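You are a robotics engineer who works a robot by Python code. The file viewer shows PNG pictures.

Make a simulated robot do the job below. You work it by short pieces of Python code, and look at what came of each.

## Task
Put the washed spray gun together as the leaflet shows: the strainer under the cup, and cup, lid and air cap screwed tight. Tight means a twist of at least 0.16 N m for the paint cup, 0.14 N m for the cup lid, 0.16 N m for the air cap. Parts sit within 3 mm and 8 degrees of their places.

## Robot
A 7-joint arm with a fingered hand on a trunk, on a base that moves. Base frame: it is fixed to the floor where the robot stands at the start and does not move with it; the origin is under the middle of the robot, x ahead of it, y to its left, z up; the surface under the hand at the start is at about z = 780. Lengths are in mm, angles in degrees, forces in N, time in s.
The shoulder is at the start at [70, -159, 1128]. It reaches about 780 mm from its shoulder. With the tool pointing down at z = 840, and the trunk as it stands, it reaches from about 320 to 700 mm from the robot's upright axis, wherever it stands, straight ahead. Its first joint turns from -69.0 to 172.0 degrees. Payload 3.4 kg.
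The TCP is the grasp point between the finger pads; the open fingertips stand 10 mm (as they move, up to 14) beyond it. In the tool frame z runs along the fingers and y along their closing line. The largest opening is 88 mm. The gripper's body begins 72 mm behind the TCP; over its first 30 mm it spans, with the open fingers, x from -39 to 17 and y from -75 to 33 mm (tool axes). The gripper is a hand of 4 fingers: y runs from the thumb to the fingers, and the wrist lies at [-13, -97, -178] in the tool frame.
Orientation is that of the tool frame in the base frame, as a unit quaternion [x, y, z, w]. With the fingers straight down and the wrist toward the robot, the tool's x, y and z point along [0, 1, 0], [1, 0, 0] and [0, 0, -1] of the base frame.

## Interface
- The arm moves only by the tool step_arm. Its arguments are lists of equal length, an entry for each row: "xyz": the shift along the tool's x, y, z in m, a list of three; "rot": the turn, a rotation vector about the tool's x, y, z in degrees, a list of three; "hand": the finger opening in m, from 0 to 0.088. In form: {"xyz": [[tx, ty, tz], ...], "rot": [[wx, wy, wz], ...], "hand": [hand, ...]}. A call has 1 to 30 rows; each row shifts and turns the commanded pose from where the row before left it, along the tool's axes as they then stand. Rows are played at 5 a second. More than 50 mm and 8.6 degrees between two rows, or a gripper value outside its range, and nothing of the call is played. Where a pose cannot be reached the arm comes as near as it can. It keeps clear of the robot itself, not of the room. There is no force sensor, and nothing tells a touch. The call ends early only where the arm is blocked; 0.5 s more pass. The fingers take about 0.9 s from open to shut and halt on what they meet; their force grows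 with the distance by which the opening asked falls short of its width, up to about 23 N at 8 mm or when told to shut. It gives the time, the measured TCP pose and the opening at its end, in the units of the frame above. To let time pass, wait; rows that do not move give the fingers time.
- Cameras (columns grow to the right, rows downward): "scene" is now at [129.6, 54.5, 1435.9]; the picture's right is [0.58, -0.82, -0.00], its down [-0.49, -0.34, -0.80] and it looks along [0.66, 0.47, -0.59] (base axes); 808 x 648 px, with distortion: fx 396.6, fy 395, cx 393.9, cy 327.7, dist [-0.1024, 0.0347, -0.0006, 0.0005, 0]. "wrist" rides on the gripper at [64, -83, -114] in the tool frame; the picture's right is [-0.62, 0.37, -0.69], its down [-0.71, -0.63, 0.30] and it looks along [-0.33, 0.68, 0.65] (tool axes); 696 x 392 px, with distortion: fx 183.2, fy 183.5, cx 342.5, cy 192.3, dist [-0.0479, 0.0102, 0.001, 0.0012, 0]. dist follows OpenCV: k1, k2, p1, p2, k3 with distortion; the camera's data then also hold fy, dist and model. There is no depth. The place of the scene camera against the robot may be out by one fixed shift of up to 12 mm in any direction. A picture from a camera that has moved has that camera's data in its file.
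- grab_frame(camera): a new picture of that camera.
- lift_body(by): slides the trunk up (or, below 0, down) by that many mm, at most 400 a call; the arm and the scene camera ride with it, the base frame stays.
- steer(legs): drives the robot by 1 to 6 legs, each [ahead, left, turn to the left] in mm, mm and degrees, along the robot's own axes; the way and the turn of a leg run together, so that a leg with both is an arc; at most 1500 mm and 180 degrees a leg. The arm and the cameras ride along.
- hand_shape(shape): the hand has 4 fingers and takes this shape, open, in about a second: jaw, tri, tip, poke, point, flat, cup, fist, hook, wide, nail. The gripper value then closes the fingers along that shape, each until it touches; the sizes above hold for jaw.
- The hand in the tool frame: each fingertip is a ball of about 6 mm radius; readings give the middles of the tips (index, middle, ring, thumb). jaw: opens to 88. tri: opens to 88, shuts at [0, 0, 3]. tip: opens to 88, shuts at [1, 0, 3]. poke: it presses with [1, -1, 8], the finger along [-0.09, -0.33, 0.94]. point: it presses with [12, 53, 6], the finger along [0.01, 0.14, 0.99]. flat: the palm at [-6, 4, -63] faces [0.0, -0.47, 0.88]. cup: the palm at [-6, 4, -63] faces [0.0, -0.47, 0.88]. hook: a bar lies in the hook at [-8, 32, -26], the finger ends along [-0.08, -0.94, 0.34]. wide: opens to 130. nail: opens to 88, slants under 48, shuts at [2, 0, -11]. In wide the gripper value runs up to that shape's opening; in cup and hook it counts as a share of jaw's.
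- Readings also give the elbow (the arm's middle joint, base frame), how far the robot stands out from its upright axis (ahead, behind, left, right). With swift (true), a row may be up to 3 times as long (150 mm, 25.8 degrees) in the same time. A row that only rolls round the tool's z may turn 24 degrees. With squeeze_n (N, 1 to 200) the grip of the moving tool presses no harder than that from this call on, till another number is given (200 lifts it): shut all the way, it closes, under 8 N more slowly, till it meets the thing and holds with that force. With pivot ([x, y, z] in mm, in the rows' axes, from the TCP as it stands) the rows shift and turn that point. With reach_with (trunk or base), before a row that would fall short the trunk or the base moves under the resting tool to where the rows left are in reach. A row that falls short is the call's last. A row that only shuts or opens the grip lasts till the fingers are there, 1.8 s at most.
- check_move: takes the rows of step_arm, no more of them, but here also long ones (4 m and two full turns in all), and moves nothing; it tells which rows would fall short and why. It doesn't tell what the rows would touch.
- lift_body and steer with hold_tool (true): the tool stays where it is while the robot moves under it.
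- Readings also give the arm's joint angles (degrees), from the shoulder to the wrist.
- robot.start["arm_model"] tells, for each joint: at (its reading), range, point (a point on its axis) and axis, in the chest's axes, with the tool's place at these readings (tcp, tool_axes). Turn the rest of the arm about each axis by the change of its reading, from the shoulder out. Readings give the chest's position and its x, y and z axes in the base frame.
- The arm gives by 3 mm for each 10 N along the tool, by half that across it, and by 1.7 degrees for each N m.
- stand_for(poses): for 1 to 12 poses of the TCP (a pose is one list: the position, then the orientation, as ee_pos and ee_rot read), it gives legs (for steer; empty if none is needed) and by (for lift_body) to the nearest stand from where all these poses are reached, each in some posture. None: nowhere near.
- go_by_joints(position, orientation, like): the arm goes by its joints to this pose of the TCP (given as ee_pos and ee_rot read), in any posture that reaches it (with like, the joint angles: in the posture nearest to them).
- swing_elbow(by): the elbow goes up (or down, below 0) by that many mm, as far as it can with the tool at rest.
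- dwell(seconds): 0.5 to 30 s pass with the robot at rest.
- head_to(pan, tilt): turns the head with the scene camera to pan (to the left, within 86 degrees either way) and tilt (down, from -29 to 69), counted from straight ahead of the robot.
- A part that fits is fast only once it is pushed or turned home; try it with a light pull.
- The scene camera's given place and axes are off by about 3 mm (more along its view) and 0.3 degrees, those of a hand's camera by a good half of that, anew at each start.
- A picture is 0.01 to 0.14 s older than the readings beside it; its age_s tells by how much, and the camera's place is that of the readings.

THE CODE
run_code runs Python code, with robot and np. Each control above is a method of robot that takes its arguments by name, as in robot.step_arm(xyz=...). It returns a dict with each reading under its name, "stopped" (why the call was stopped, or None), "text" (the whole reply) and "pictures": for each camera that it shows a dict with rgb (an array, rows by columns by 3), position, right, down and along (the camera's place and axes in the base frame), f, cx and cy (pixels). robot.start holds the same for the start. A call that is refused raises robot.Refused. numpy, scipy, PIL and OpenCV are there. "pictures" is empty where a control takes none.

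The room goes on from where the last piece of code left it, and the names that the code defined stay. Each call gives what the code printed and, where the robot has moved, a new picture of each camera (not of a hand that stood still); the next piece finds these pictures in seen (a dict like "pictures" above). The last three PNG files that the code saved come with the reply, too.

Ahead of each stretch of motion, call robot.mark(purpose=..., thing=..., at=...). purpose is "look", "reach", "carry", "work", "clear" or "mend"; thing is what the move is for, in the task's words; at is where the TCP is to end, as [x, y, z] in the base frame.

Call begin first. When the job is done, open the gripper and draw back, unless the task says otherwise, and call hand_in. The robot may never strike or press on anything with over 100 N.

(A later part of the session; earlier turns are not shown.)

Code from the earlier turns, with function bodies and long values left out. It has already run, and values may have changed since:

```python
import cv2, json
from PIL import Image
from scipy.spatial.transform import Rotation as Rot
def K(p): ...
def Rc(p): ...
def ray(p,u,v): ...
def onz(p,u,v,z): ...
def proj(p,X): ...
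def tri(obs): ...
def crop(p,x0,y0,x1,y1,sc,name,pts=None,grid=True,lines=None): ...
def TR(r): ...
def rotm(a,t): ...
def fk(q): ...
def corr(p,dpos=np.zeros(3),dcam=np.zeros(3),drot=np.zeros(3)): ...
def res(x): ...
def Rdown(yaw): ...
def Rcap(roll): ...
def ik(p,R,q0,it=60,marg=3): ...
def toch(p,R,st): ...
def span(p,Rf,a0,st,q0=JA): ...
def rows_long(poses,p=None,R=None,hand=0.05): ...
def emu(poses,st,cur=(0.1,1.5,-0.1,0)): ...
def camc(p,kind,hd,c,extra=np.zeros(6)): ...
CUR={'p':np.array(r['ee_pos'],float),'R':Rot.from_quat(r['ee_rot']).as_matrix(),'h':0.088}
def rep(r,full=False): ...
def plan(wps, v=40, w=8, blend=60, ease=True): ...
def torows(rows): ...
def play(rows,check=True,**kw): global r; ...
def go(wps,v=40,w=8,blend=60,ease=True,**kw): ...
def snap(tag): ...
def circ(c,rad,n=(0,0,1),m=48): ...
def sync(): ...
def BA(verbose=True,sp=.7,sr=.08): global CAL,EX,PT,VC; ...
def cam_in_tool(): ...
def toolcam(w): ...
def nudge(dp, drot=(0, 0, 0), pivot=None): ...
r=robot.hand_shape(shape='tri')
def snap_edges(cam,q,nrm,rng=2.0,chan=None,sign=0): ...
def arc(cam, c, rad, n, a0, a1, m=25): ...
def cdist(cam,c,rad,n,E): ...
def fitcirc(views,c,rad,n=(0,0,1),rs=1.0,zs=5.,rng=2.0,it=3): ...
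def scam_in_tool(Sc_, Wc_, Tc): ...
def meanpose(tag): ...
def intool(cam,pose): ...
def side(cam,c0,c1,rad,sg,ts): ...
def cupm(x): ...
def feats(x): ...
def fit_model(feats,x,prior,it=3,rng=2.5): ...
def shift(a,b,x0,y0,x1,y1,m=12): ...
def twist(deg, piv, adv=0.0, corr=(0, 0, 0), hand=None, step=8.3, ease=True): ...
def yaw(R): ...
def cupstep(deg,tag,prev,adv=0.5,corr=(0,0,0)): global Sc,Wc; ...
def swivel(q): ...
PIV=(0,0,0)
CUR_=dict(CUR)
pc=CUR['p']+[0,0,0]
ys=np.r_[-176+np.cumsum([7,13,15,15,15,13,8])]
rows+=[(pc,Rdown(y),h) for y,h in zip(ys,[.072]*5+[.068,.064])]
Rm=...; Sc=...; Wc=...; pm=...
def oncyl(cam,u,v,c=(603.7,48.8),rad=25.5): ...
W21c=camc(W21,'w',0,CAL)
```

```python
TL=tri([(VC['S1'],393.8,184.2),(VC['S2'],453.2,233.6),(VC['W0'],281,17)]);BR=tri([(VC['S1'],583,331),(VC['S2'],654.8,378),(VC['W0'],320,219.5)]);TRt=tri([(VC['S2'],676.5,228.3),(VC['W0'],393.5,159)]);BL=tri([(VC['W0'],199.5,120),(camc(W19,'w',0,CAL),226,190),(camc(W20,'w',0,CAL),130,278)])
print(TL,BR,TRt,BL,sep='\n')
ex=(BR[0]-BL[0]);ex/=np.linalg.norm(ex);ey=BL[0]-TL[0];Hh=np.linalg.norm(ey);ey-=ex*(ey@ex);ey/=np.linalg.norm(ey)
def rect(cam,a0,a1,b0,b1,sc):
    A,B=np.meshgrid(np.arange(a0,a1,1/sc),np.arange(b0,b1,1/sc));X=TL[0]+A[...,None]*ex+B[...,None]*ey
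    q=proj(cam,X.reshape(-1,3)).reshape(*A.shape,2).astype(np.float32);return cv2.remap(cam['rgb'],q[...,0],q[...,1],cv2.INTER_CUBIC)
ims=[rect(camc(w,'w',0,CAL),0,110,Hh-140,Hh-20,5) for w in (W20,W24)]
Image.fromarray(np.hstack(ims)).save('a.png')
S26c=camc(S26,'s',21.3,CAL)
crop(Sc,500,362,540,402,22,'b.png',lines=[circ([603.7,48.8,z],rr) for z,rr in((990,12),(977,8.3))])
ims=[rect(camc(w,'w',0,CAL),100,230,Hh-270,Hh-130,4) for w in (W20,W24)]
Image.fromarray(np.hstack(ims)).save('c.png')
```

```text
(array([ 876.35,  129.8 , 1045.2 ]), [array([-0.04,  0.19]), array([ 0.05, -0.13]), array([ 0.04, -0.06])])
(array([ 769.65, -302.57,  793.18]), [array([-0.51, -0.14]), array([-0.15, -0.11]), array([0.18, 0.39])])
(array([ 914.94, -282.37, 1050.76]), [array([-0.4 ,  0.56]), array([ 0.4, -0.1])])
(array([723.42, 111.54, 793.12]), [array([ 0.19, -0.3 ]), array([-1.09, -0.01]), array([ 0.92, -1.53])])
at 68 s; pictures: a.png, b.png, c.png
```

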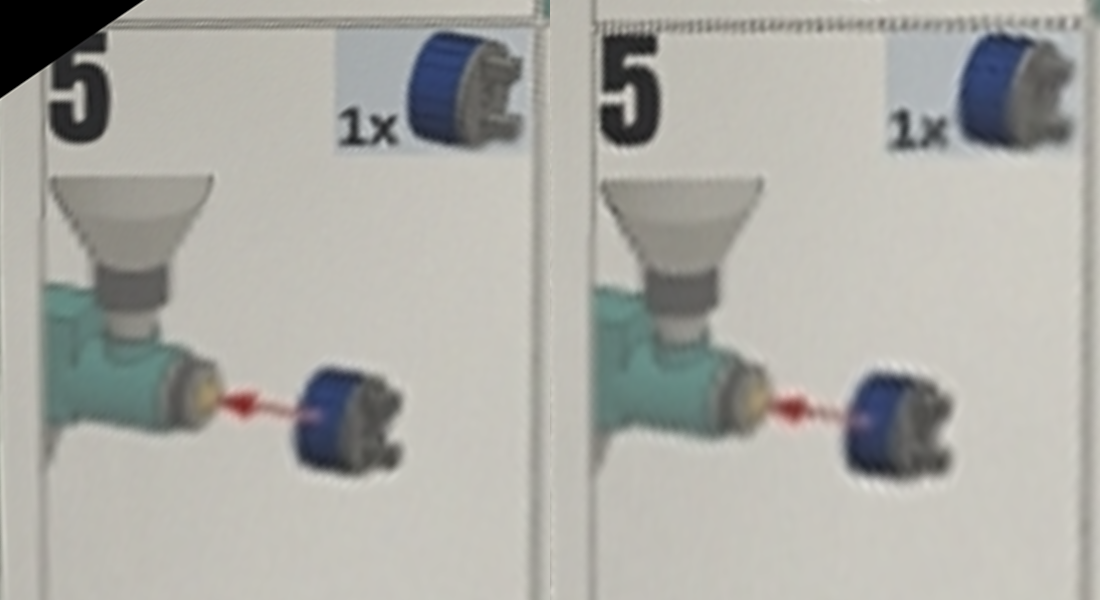

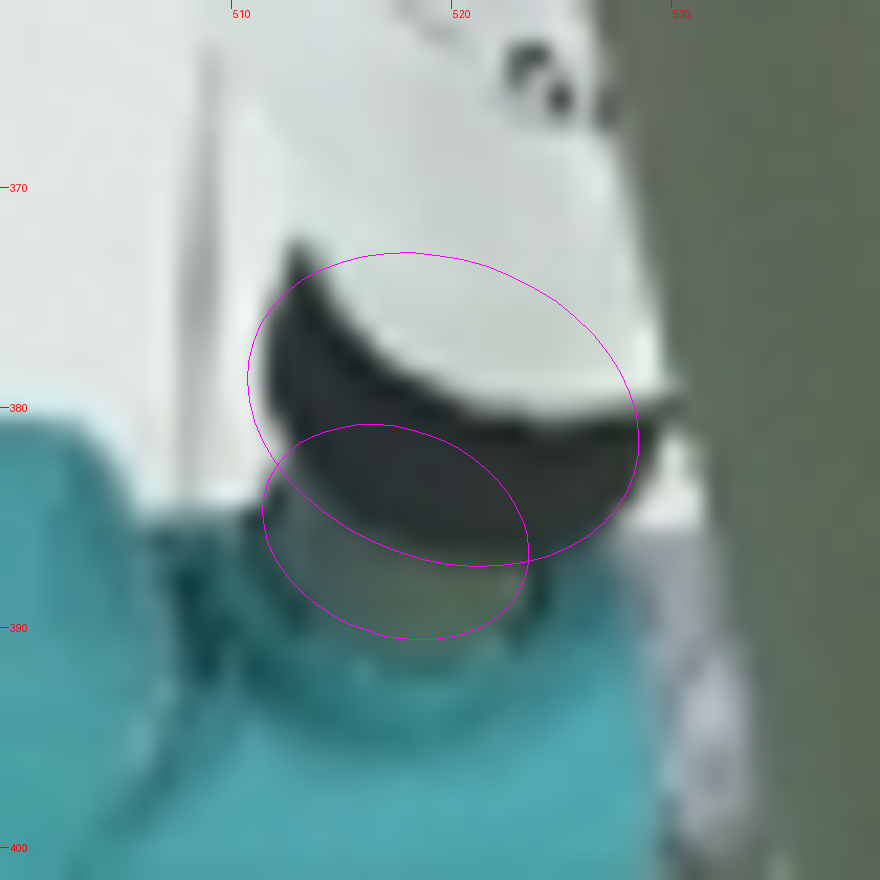

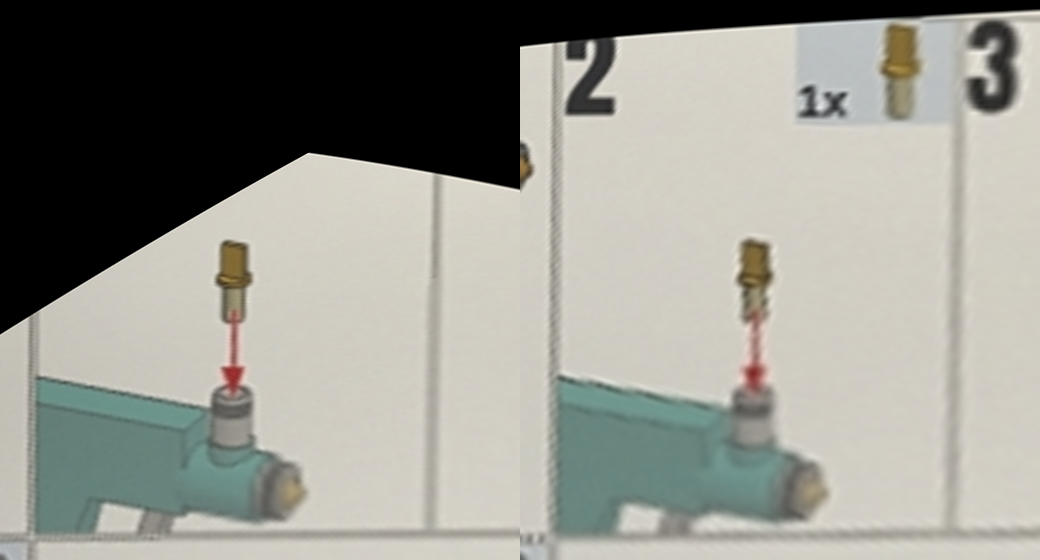

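```python
def cupstroke(t0,t1,deg=84,adv=0.5,sq=12):
    global Sc,Wc
    robot.mark(purpose='reach',thing='paint cup',at=[603.7,48.8,1089])
    pc=CUR['p'].copy();y0=yaw(CUR['R'])
    w=np.array([7,13,15,15,15,13,8.]);ys=y0+np.cumsum(w)/w.sum()*(-90-y0)
    rows=[(pc,CUR['R'],.07)]+[(pc,Rdown(y),h) for y,h in zip(ys,[.072]*5+[.068,.064])]
    if play(rows) is None:return
    Sc,Wc=snap(t0)
    crop(Wc,245,175,385,295,6,'c.png')
    robot.mark(purpose='work',thing='paint cup',at=[603.7,48.8,1089])
    play([(pc,CUR['R'],0.)]+twist(deg,PIV,adv=adv,hand=0.),squeeze_n=sq)
    Sc,Wc=snap(t1);pm,Rm=meanpose(t1);print(pm,yaw(Rm),swivel(np.array(r['joint angles'])))
    print('neck in scene',shift(S21,globals()['S'+t1],509,370,526,383),'gun',shift(S21,globals()['S'+t1],440,380,505,420))
    crop(Wc,245,175,385,295,7.5,'a.png')
    crop(Sc,495,290,595,405,8,'b.png')
cupstroke('28','29')
```

```text
t 71.0 pos [ 604.7   49.  1088.8] err [ 0.   2.1 -1.3] rot err(tool) [ 0.11 -0.23  0.  ] w 65.1 stop None 
  tips [[6.8, 37.9, 4.0], [-8.4, 35.8, 2.4], [-20.7, -6.0, -46.9], [0.2, -35.4, 2.6]] q [167.5, -12.8, -14.1, 111.6, -23.0, -67.3, 109.5] elb [321.5, 133.0, 1387.1]
t 74.5 pos [ 603.8   48.1 1087.9] err [-0.9  1.2 -1.7] rot err(tool) [ 0.09 -0.08 -0.  ] w 44.7 stop None 
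  tips [[6.6, 28.4, 3.3], [-8.5, 28.9, 3.6], [-20.9, -3.6, -54.8], [0.1, -29.0, 1.7]] q [145.6, -7.3, -34.7, 86.3, 13.0, -104.3, 159.9] elb [421.5, 132.8, 1346.0]
[ 604.17   48.72 1087.75] -173.99358495703996 (np.float64(25.382778143327677), array([ 419.,  132., 1345.]))
neck in scene [-0.19  1.43  0.86] gun [0.05 0.29 0.99]
at 74 s; pictures: scene, wrist, c.png, a.png, b.png
```

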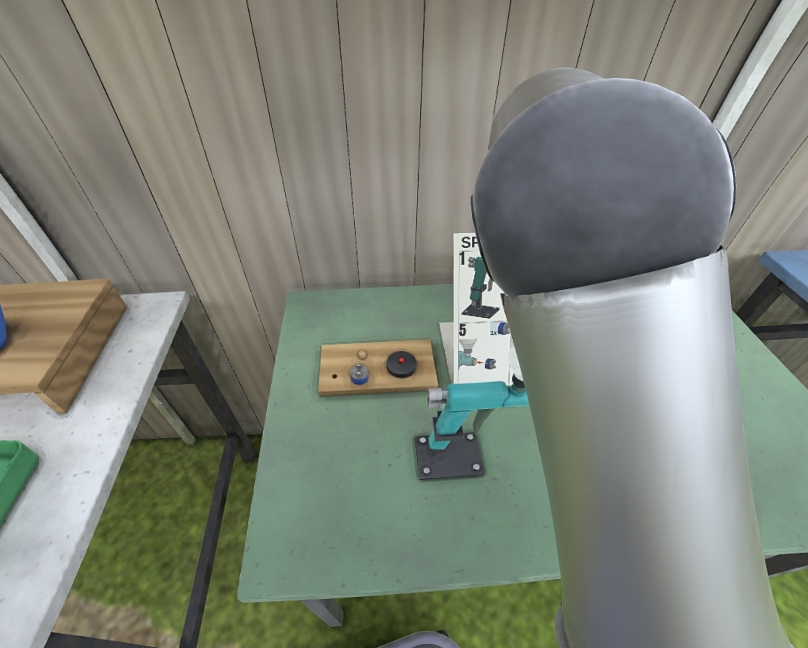

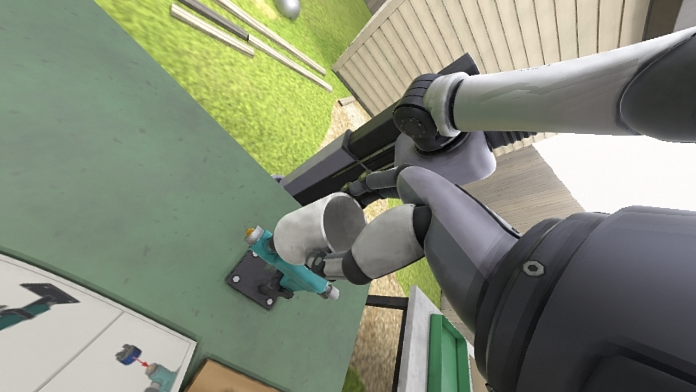

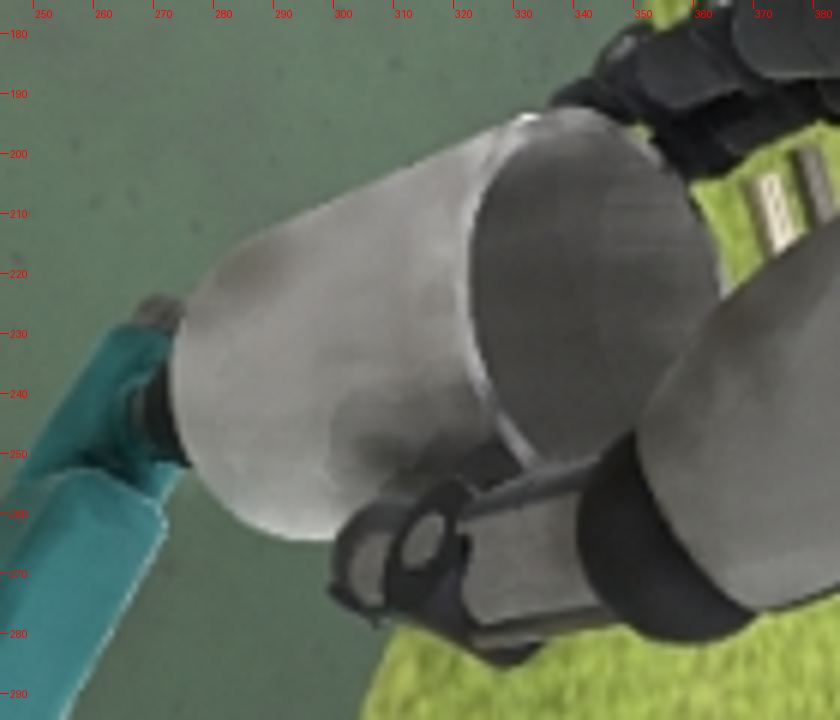

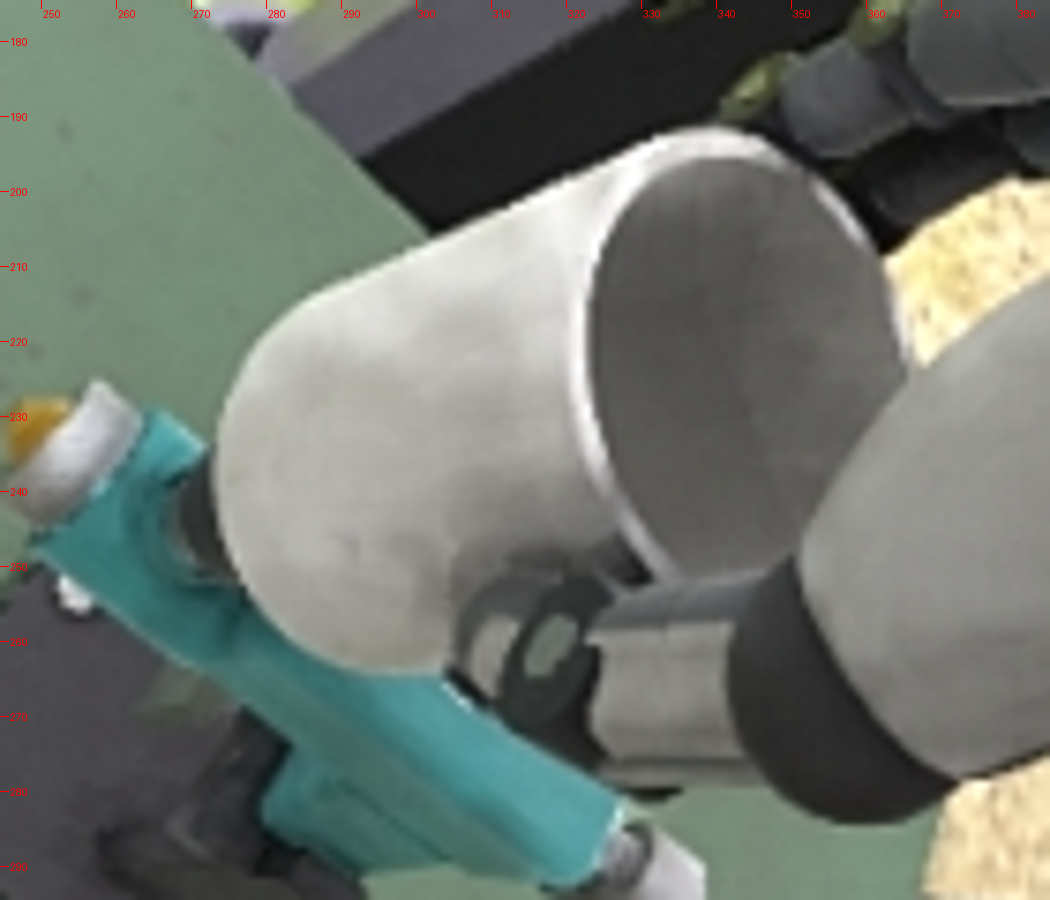

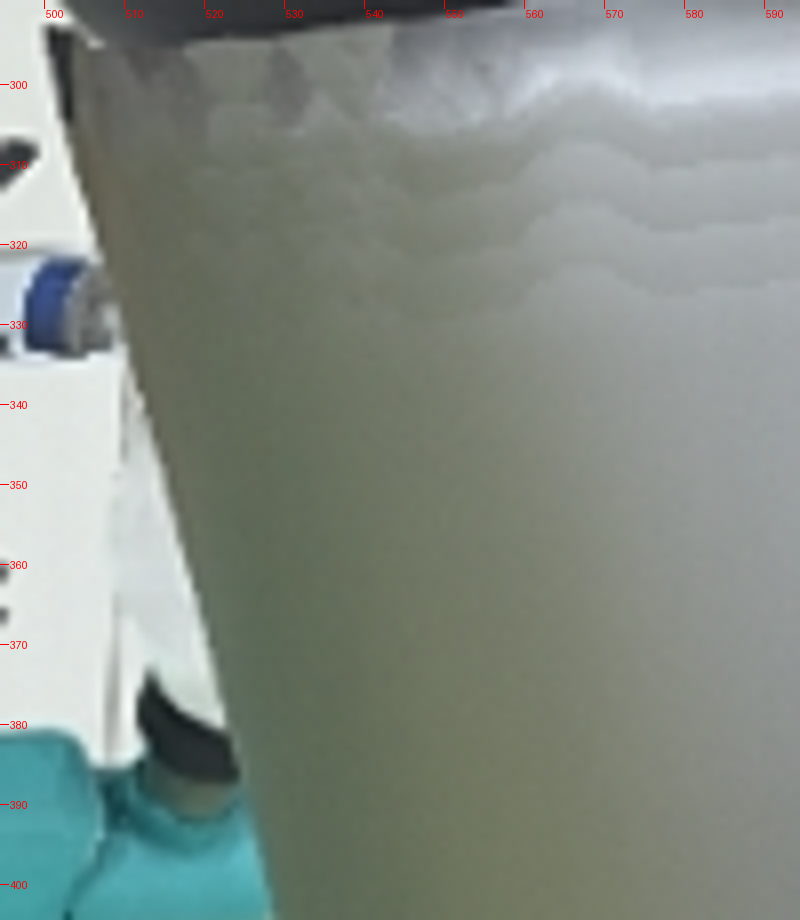

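```python
cupstroke('30','31')
print('marks in hand',shift(W30,W31,278,215,308,250))
```

```text
t 77.5 pos [ 604.1   47.7 1088.4] err [-0.6  0.8 -1.2] rot err(tool) [-0.11 -0.34 -0.23] w 61.8 stop None 
  tips [[6.6, 37.8, 2.2], [-7.0, 36.7, 2.9], [-20.9, -5.6, -46.5], [0.3, -35.4, 2.8]] q [167.2, -13.5, -14.7, 111.7, -22.3, -66.7, 108.7] elb [321.7, 136.9, 1389.8]
t 81.2 pos [ 603.2   48.1 1088.5] err [-1.5  1.2 -0.6] rot err(tool) [-0.17  0.15  0.09] w 44.0 stop None 
  tips [[8.1, 29.1, 2.8], [-7.4, 28.1, 3.6], [-21.4, -4.2, -55.2], [0.4, -29.4, 3.2]] q [145.7, -7.3, -34.7, 86.3, 12.8, -104.3, 160.1] elb [421.1, 131.4, 1346.7]
[ 603.87   48.43 1088.99] -174.08632617808712 (np.float64(25.34942426854131), array([ 418.,  131., 1345.]))
neck in scene [-0.6   1.06  0.9 ] gun [-0.32 -0.1   0.99]
marks in hand [-2.97 -5.85  0.59]
at 81 s; pictures: scene, wrist, c.png, a.png, b.png
```

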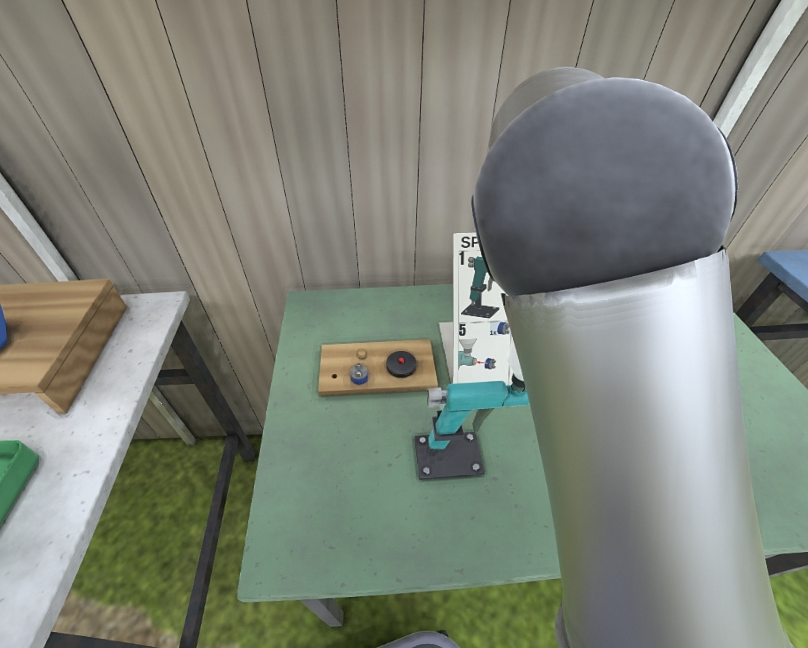

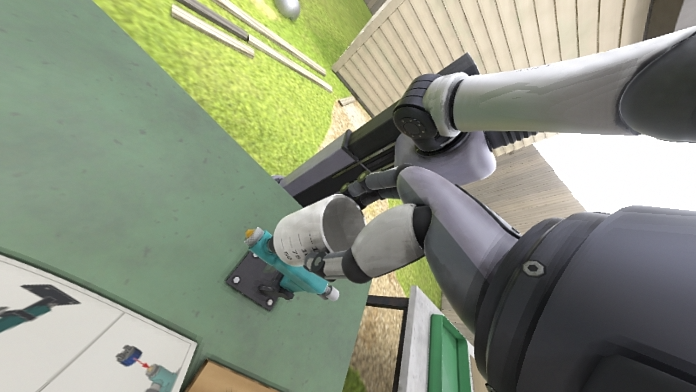

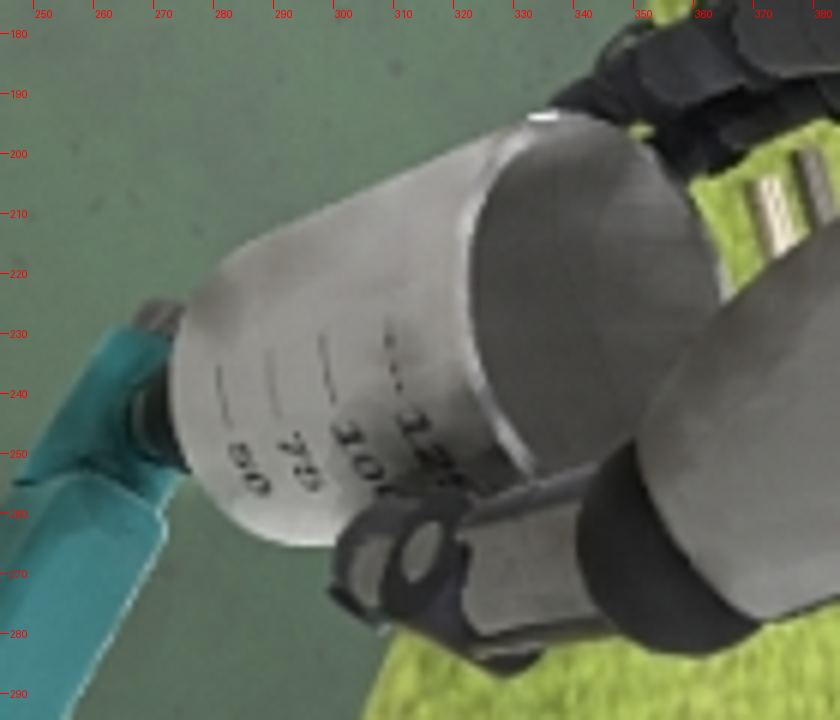

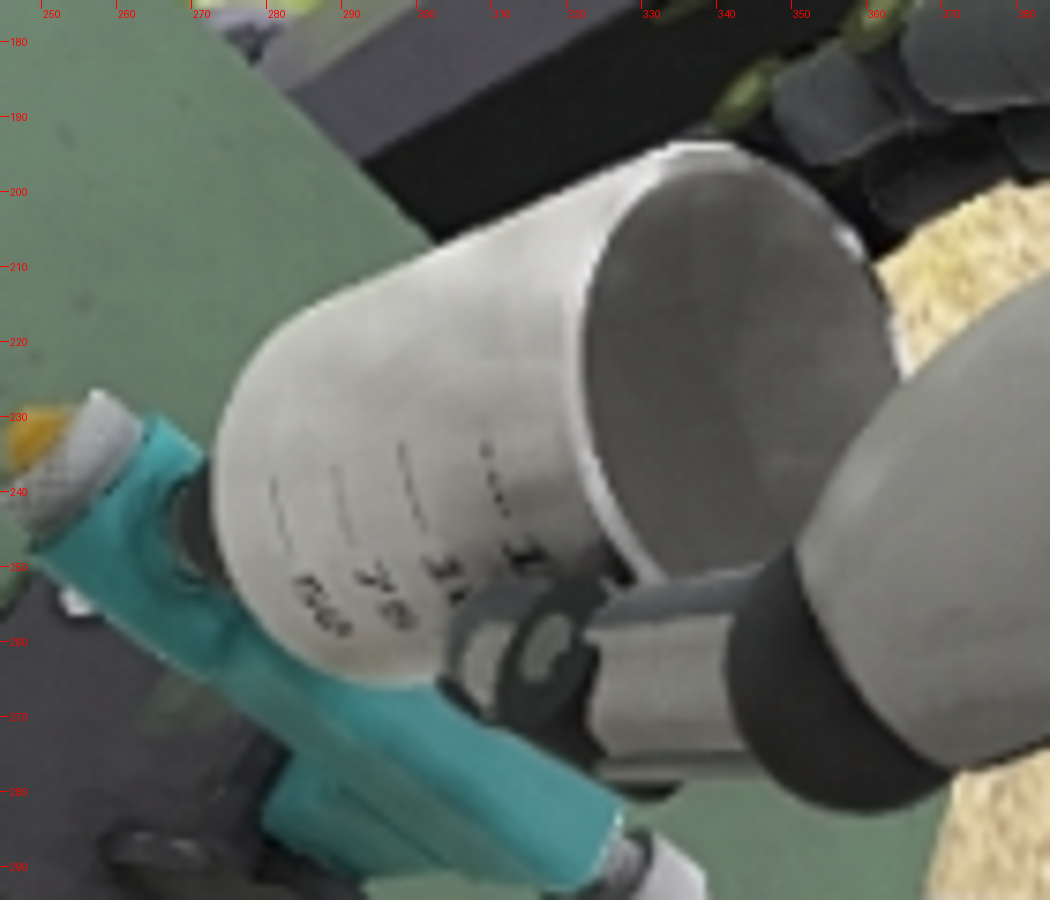

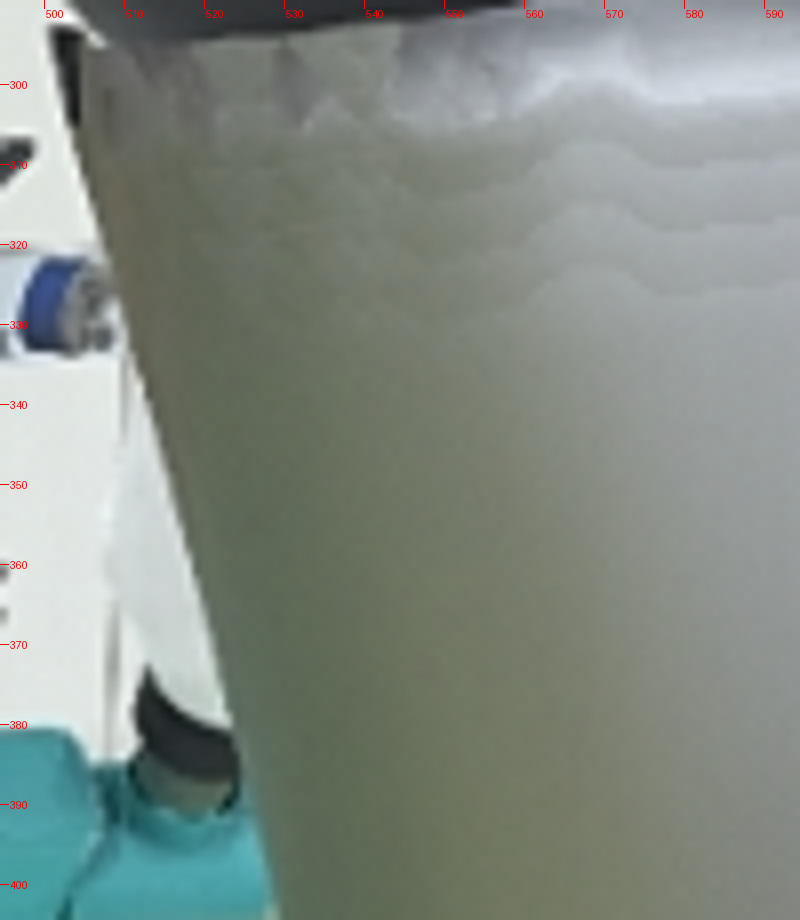

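```python
def cupfit_w(w,guess=None):
    T=toolcam(w)
    def feats(x):
        top=np.array(x[:3]);n=np.array([0,0,1.])
        return [('c',T,top,22.8,150,235),('c',T,top,26.1,270,340),('c',T,top+n*69,26.1,100,230)],n
    return fit_model(feats,np.array([-1.5,0,-15.]) if guess is None else np.array(guess,float),np.array([3,3,3.]),rng=3),T
for tg,pts,sc in (('30',[(218,365),(230,428),(320,333),(333,402)],6),('31',[(272,480),(290,555),(400,440),(425,530)],7.5)):
    w=globals()['W'+tg];c_,T=cupfit_w(w);pm,Rm=meanpose(tg)
    a=[oncyl(T,245+u/sc-.5,175+v/sc-.5,c=c_[:2],rad=26.1) for u,v in pts]
    print(tg,c_,pm+Rm@c_,yaw(Rm),a,[round(yaw(Rm)+90-b[0],1) for b in a])
for tg in ('17','19','20','21','25','27','29'):
    w=globals()['W'+tg];c_,T=cupfit_w(w,(-2.5,0,-14.5));pm,Rm=meanpose(tg);print(tg,c_,pm+Rm@c_)
for tg in ('24','26','28','30'):
    print(tg,shift(S17,globals()['S'+tg],509,370,532,383)-shift(S17,globals()['S'+tg],505,388,535,406))
```

```text
rms 0.42143470774418473 sd [0.12 0.19 0.25]
30 [ -1.45  -1.15 -16.69] [ 602.92   49.07 1105.16] -89.79411641407184 [(-37.3, 37.0), (-57.2, 36.0), (-37.3, 9.2), (-56.6, 8.7)] [np.float64(37.5), np.float64(57.4), np.float64(37.5), np.float64(56.8)]
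rms 0.1563919977001792 sd [0.11 0.18 0.22]
31 [ -1.48  -1.37 -16.38] [ 605.09   50.1  1105.36] -174.08632617808712 [(-42.7, 37.0), (-61.8, 36.7), (-42.2, 9.2), (-62.5, 8.6)] [np.float64(-41.4), np.float64(-22.3), np.float64(-41.9), np.float64(-21.6)]
rms 0.43367172505264395 sd [0.13 0.2  0.26]
17 [ -3.29  -1.63 -15.67] [ 604.98   48.28 1108.33]
rms 0.4238811561744086 sd [0.12 0.19 0.25]
19 [ -2.86  -1.89 -16.81] [ 602.51   48.66 1107.93]
rms 0.23255917343353708 sd [0.11 0.18 0.23]
20 [ -2.88  -1.29 -16.35] [ 603.08   49.68 1105.95]
rms 0.26012255341161716 sd [0.12 0.19 0.23]
21 [ -3.37  -1.57 -16.64] [ 605.4    50.01 1106.79]
rms 0.23508359085903532 sd [0.11 0.18 0.23]
25 [ -0.8   -1.29 -16.71] [ 605.58   49.21 1106.7 ]
rms 0.21607178066808774 sd [0.11 0.18 0.23]
27 [ -0.92  -1.35 -16.59] [ 604.37   48.89 1106.37]
rms 0.20319736643794378 sd [0.11 0.18 0.22]
29 [ -0.64  -0.51 -17.35] [ 604.58   49.4  1105.08]
24 [-0.25  0.38  0.03]
26 [-0.41  0.58  0.03]
28 [-0.41  0.9   0.03]
30 [-0.41  1.    0.03]
at 81 s; pictures: none, as the robot has not moved
```

```python
robot.mark(purpose='reach',thing='paint cup',at=[603.7,48.8,1089])
pc=CUR['p'].copy()
rows=[(pc,CUR['R'],.068)]+[(pc,Rdown(y),h) for y,h in zip([-167,-154,-140,-128,-122],[.07,.07,.07,.066,.062])]
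play(rows)
Sc,Wc=snap('32');crop(Wc,245,175,385,295,7.5,'c.png')
robot.mark(purpose='work',thing='paint cup',at=[603.7,48.8,1089])
play([(pc,CUR['R'],0.)]+twist(50,PIV,adv=.2,hand=0.,step=7),squeeze_n=12)
Sc,Wc=snap('33');crop(Wc,245,175,385,295,7.5,'a.png')
```

```text
t 83.9 pos [ 604.8   47.3 1088. ] err [ 0.1  0.4 -1.1] rot err(tool) [-0.03 -0.11  0.05] w 60.9 stop None 
  tips [[6.7, 34.9, 3.6], [-7.2, 35.4, 3.2], [-21.1, -6.0, -47.0], [1.1, -35.5, 3.3]] q [156.1, -13.7, -22.5, 99.0, -9.5, -84.5, 125.8] elb [368.5, 152.3, 1366.7]
t 87.0 pos [ 603.7   47.6 1089. ] err [-1.   0.7  0.1] rot err(tool) [-0.24 -0.1  -0.03] w 44.6 stop None 
  tips [[8.5, 27.1, 3.0], [-7.2, 28.0, 4.2], [-21.7, -4.7, -55.1], [-0.4, -30.4, 3.0]] q [145.3, -7.8, -35.0, 86.3, 12.3, -104.1, 157.7] elb [419.0, 131.9, 1344.4]
at 87 s; pictures: scene, wrist, c.png, a.png
```

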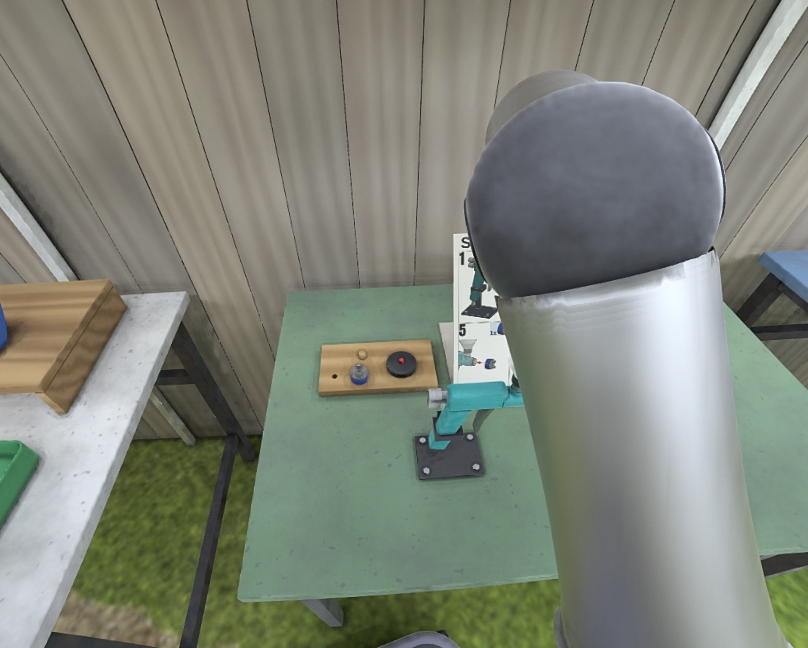

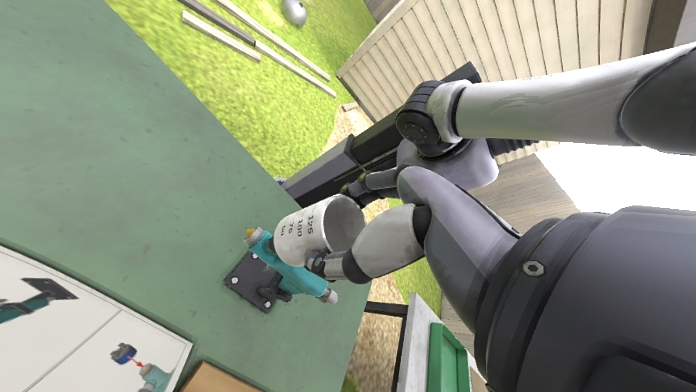

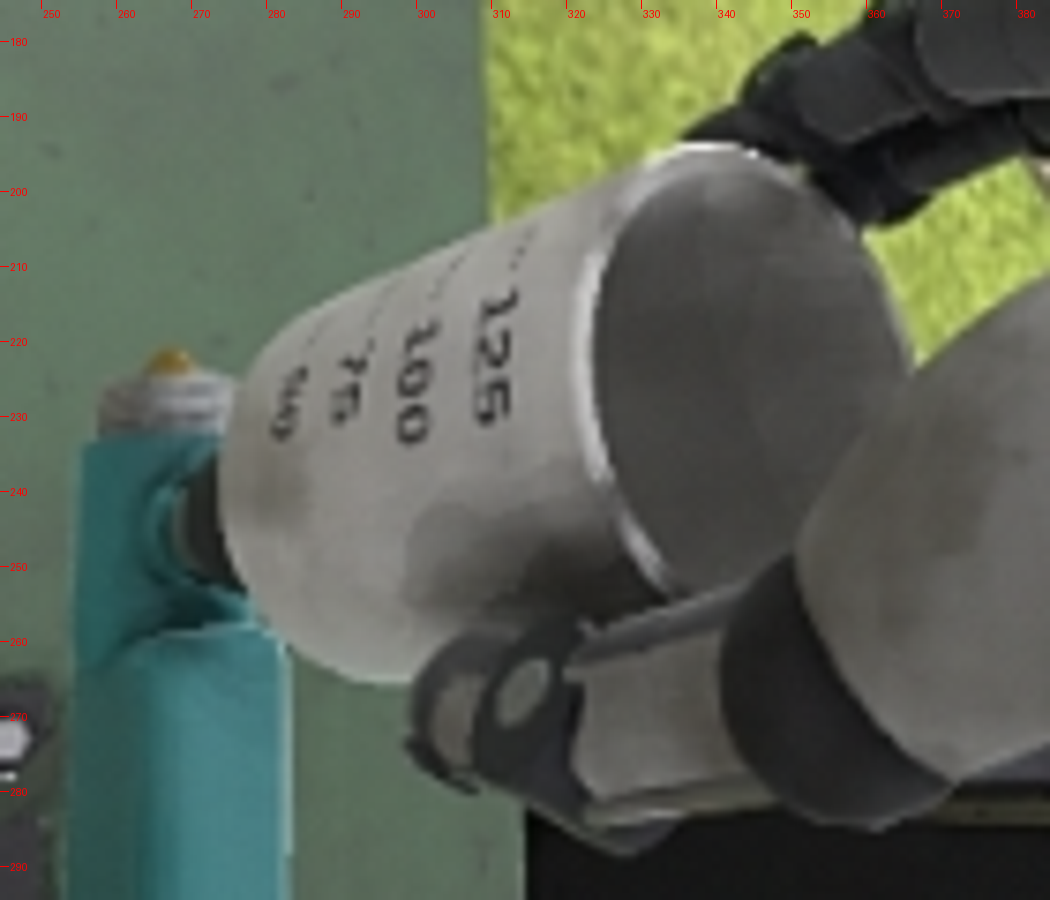

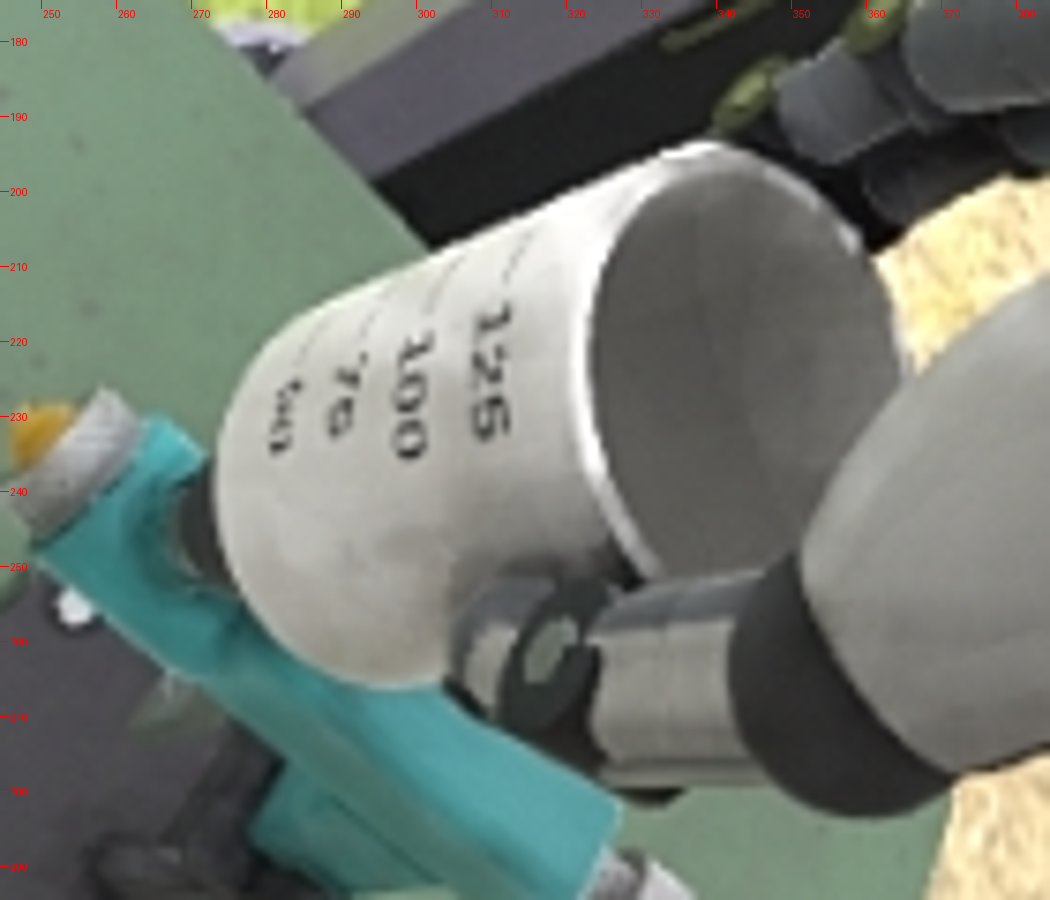

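```python
def bear(w,pts):
    x=cv2.undistortPointsIter(pts.reshape(-1,1,2).astype(float),K(w),np.array(w['dist'],float),None,None,(3,100,1e-9))[:,0]
    v=np.c_[x,np.ones(len(x))];return v/np.linalg.norm(v,axis=1)[:,None]
def relrot(wa,wb,mask):
    A=cv2.cvtColor(wa['rgb'],cv2.COLOR_RGB2GRAY);B=cv2.cvtColor(wb['rgb'],cv2.COLOR_RGB2GRAY)
    pa=cv2.goodFeaturesToTrack(A,300,.01,4,mask=mask);pb,s_,e=cv2.calcOpticalFlowPyrLK(A,B,pa,None,winSize=(15,15),maxLevel=3)
    k=s_[:,0]==1;a=bear(wa,pa[k]);b=bear(wb,pb[k]);wt=np.ones(len(a))
    for i in range(15):
        Q=Rot.align_vectors(a,b,weights=wt)[0];e=np.linalg.norm(Q.apply(b)-a,axis=1);wt=1/(1+(e/max(np.median(e),3e-4))**2)**2
    return np.degrees(cam_in_tool()[1]@Q.as_rotvec()),np.median(e)*183,k.sum()
mask=np.zeros((392,696),np.uint8);cv2.fillPoly(mask,[np.array([(150,5),(470,5),(440,50),(390,70),(340,120),(290,150),(260,110)])],255);cv2.fillPoly(mask,[np.array([(510,150),(560,145),(580,195),(540,205)])],255)
for tg,cy in (('21',-176),('22',-176),('23',-176),('25',-176),('27',-174),('29',-174),('31',-174),('33',-172)):
    d,e,n_=relrot(W27,globals()['W'+tg],mask);print(tg,d,'lag',round(-(d[2]-(-174-cy)),3),e,n_)
for tg in ('24','26','28','30','32'):
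    print(tg,shift(S17,globals()['S'+tg],509,370,526,383)-shift(S17,globals()['S'+tg],490,380,525,408))
crop(camc(S32,'s',21.3,CAL),495,290,595,405,8,'b.png')
```

```text
21 [0.04 0.04 1.78] lag 0.222 0.11256971535000794 297
22 [-0.05 -0.01  2.1 ] lag -0.1 0.11886274066209895 295
23 [-0.1  -0.01  2.1 ] lag -0.097 1.221376373933629 210
25 [-0.18  0.08  1.85] lag 0.153 0.10085069090261886 298
27 [0. 0. 0.] lag -0.0 6.908554570357845e-14 300
29 [0.07 0.09 0.23] lag -0.226 0.04358537356342401 300
31 [0.08 0.28 0.25] lag -0.249 0.6335020530231305 234
33 [-0.09 -0.03 -1.79] lag -0.211 0.09502637277730658 300
24 [0.08 0.3  0.02]
26 [0.05 0.41 0.03]
28 [0.07 0.54 0.03]
30 [-0.03  0.55  0.03]
32 [-15.04  -9.58   0.34]
at 87 s; pictures: b.png
```

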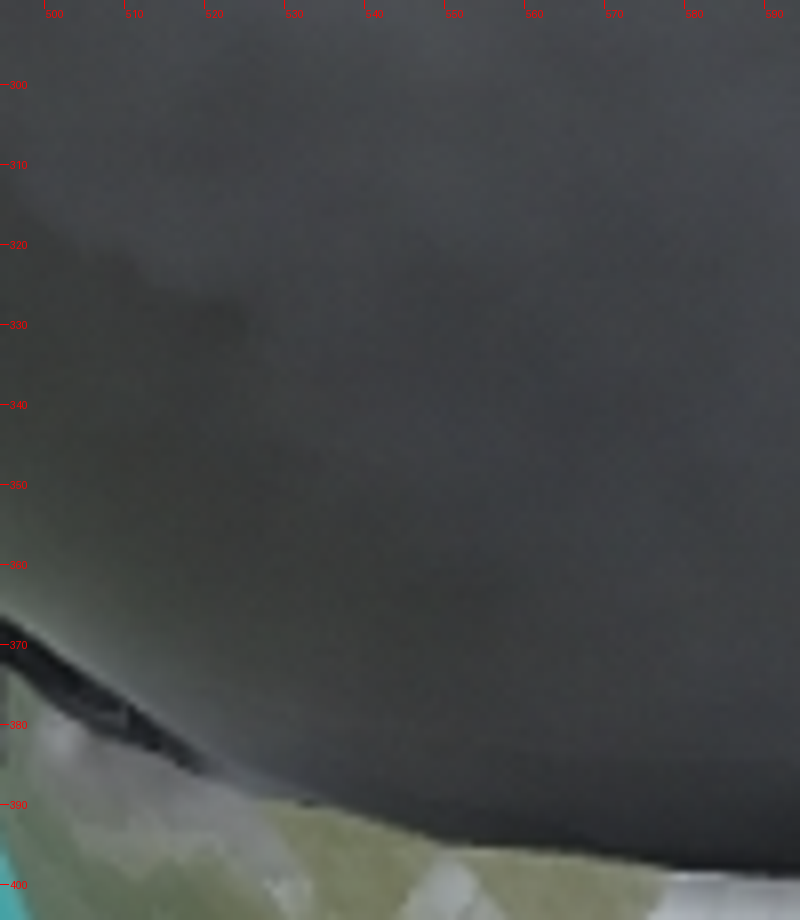

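```python
for tg in ('13','17','18','19','20','21','23','25','27','29','31','33'):
    w=globals()['W'+tg];print(tg,'thumb',shift(W25,w,308,254,328,276,4),'index',shift(W25,w,344,183,372,196,4),'palm',shift(W25,w,405,200,440,240,4))
ims=[cv2.resize(globals()['W'+tg]['rgb'][170:285,295:385],None,fx=4,fy=4,interpolation=cv2.INTER_CUBIC) for tg in ('25','27','29','31','33','21')]
Image.fromarray(np.vstack([np.hstack(ims[:3]),np.hstack(ims[3:])])).save('a.png')
for tg in ('24','26','28','30','32','33'):
    w=globals()['W'+tg];c_,T=cupfit_w(w,(-1,-1,-16.5));pm,Rm=meanpose(tg);print(tg,c_,pm+Rm@c_)
```

```text
13 thumb [-0.46  0.04  0.91] index [-0.16  1.5   0.83] palm [0.34 0.25 0.98]
17 thumb [-0.32  0.54  0.96] index [0.16 1.24 0.89] palm [0.01 0.24 0.99]
18 thumb [-0.04  0.62  0.91] index [-0.14  1.26  0.88] palm [0.29 0.33 0.97]
19 thumb [-0.55  0.18  0.93] index [0.45 1.55 0.8 ] palm [0.35 0.77 0.94]
20 thumb [-0.76 -0.33  0.85] index [0.53 1.08 0.86] palm [0.53 0.01 0.98]
21 thumb [-0.36  0.41  0.97] index [-0.24  1.03  0.96] palm [0.14 0.24 1.  ]
23 thumb [-0.07 -0.04  0.98] index [-0.46  1.11  0.94] palm [0.02 0.26 1.  ]
25 thumb [ 0.05 -0.06  1.  ] index [ 0.15 -0.08  0.99] palm [-0.    0.02  1.  ]
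27 thumb [-0.25 -0.34  0.98] index [-0.1   0.22  0.96] palm [-0.    0.14  1.  ]
29 thumb [-0.26 -0.58  0.97] index [ 1.48 -0.91  0.91] palm [0.04 0.07 1.  ]
31 thumb [-0.69 -0.43  0.98] index [-0.25  0.54  0.97] palm [0.02 0.18 1.  ]
33 thumb [-0.27  0.02  0.98] index [-0.26  0.41  0.98] palm [0.  0.1 1. ]
rms 0.4013571085732071 sd [0.11 0.19 0.25]
24 [ -0.02  -0.84 -15.77] [ 602.91   50.1  1106.59]
rms 0.29762464094644553 sd [0.11 0.18 0.23]
26 [ -0.89  -2.03 -16.44] [ 603.2    49.62 1106.36]
rms 0.33101006094443175 sd [0.12 0.19 0.24]
28 [ -0.96  -0.55 -16.69] [ 603.91   49.49 1105.39]
rms 0.4221306163364372 sd [0.12 0.19 0.25]
30 [ -1.35  -1.22 -16.72] [ 602.97   49.1  1105.18]
rms 0.45535565996148386 sd [0.13 0.24 0.28]
32 [ -1.92  -1.03 -16.81] [ 604.52   49.68 1105.22]
rms 0.2578129358829693 sd [0.11 0.19 0.24]
33 [ -1.9   -1.46 -16.73] [ 605.07   48.77 1105.61]
at 87 s; pictures: a.png
```

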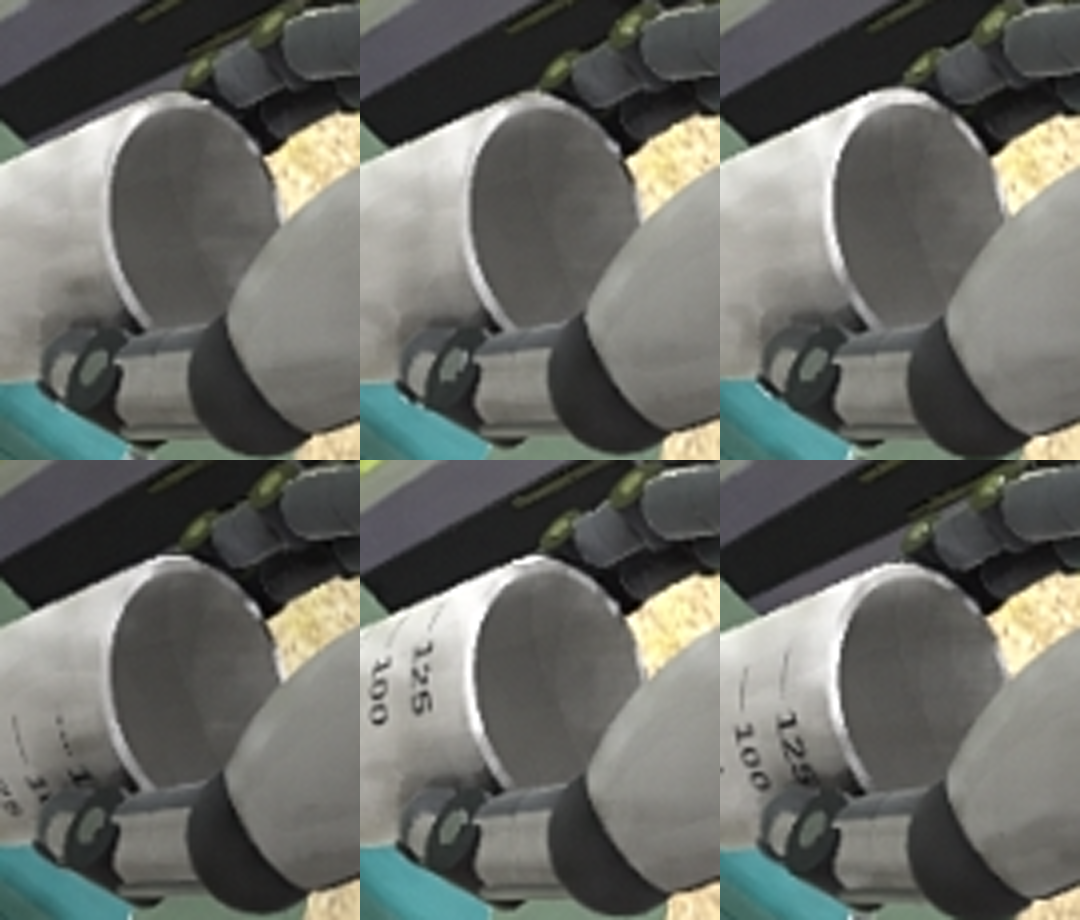

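```python
def edge_y(im,xs,y0,y1,chan):
    out=[]
    for x in xs:
        v=(im[y0:y1+1,x].astype(float)/255)**1.0@np.array(chan,float);lo,hi=v[:2].mean(),v[-2:].mean();f=(v-hi)/(lo-hi);out.append(y0-.5+np.clip(f,-.1,1.1).sum())
    return np.mean(out)
def edge_x(im,ys,x0,x1,chan):return edge_y(im.transpose(1,0,2),ys,x0,x1,chan)
for tg,an in (('16',0),('17',0),('18',75),('19',160),('20',250),('21',316),('22',316),('23',316),('24',316),('25',406),('26',406),('27',490),('28',490),('29',574),('30',574),('31',653)):
    im=globals()['S'+tg]['rgb']
    a=edge_y(im,range(518,522),375,383,(1,1,1));g=edge_y(im,range(490,500),376,386,(1,0,0));gx=edge_x(im,range(391,397),424,432,(1,0,1))
    print(tg,an,round(a,2),round(g,2),round(gx,2),'rel',round(a-g+0.42*(gx-427.5),2))
```

```text
16 0 378.6 381.02 428.38 rel -2.05
17 0 378.51 380.96 428.48 rel -2.04
18 75 378.51 380.78 428.5 rel -1.86
19 160 378.62 380.81 428.56 rel -1.74
20 250 378.31 380.79 429.25 rel -1.75
21 316 378.46 380.81 428.97 rel -1.73
22 316 378.47 381.01 429.19 rel -1.82
23 316 378.48 380.98 429.16 rel -1.8
24 316 378.93 381.03 428.67 rel -1.61
25 406 379.47 381.34 428.76 rel -1.34
26 406 379.18 381.05 428.85 rel -1.3
27 490 379.01 380.65 428.76 rel -1.12
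28 490 379.32 381.04 428.84 rel -1.16
29 574 379.47 381.02 428.83 rel -0.99
30 574 379.36 381.03 428.81 rel -1.12
31 653 379.39 380.64 428.79 rel -0.71
at 87 s; pictures: none, as the robot has not moved
```

```python
cupstroke('34','35',deg=86,adv=0.4)
crop(camc(S34,'s',21.3,CAL),495,290,595,405,8,'b.png')
```

```text
t 90.1 pos [ 604.2   49.1 1087.5] err [-0.5  2.2 -1.4] rot err(tool) [ 0.   -0.11 -0.11] w 63.0 stop None 
  tips [[6.5, 37.0, 3.9], [-7.6, 36.9, 3.0], [-21.1, -5.2, -46.6], [0.3, -36.0, 3.0]] q [167.4, -13.6, -14.7, 111.7, -22.3, -66.8, 108.7] elb [322.5, 136.9, 1386.4]
t 93.8 pos [ 604.    48.9 1087.1] err [-0.7  2.  -1.4] rot err(tool) [ 0.01 -0.32  0.19] w 44.6 stop None 
  tips [[8.1, 27.6, 2.7], [-8.1, 28.1, 3.0], [-20.4, -4.1, -55.1], [0.1, -30.1, 3.9]] q [145.1, -7.3, -35.7, 86.1, 14.5, -104.8, 160.8] elb [422.7, 130.6, 1343.7]
[ 604.46   48.78 1088.07] -176.20220906581284 (np.float64(26.08319588663599), array([ 420.,  132., 1344.]))
neck in scene [-0.35  2.26  0.84] gun [-0.2   0.52  0.97]
at 94 s; pictures: scene, wrist, c.png, a.png, b.png
```

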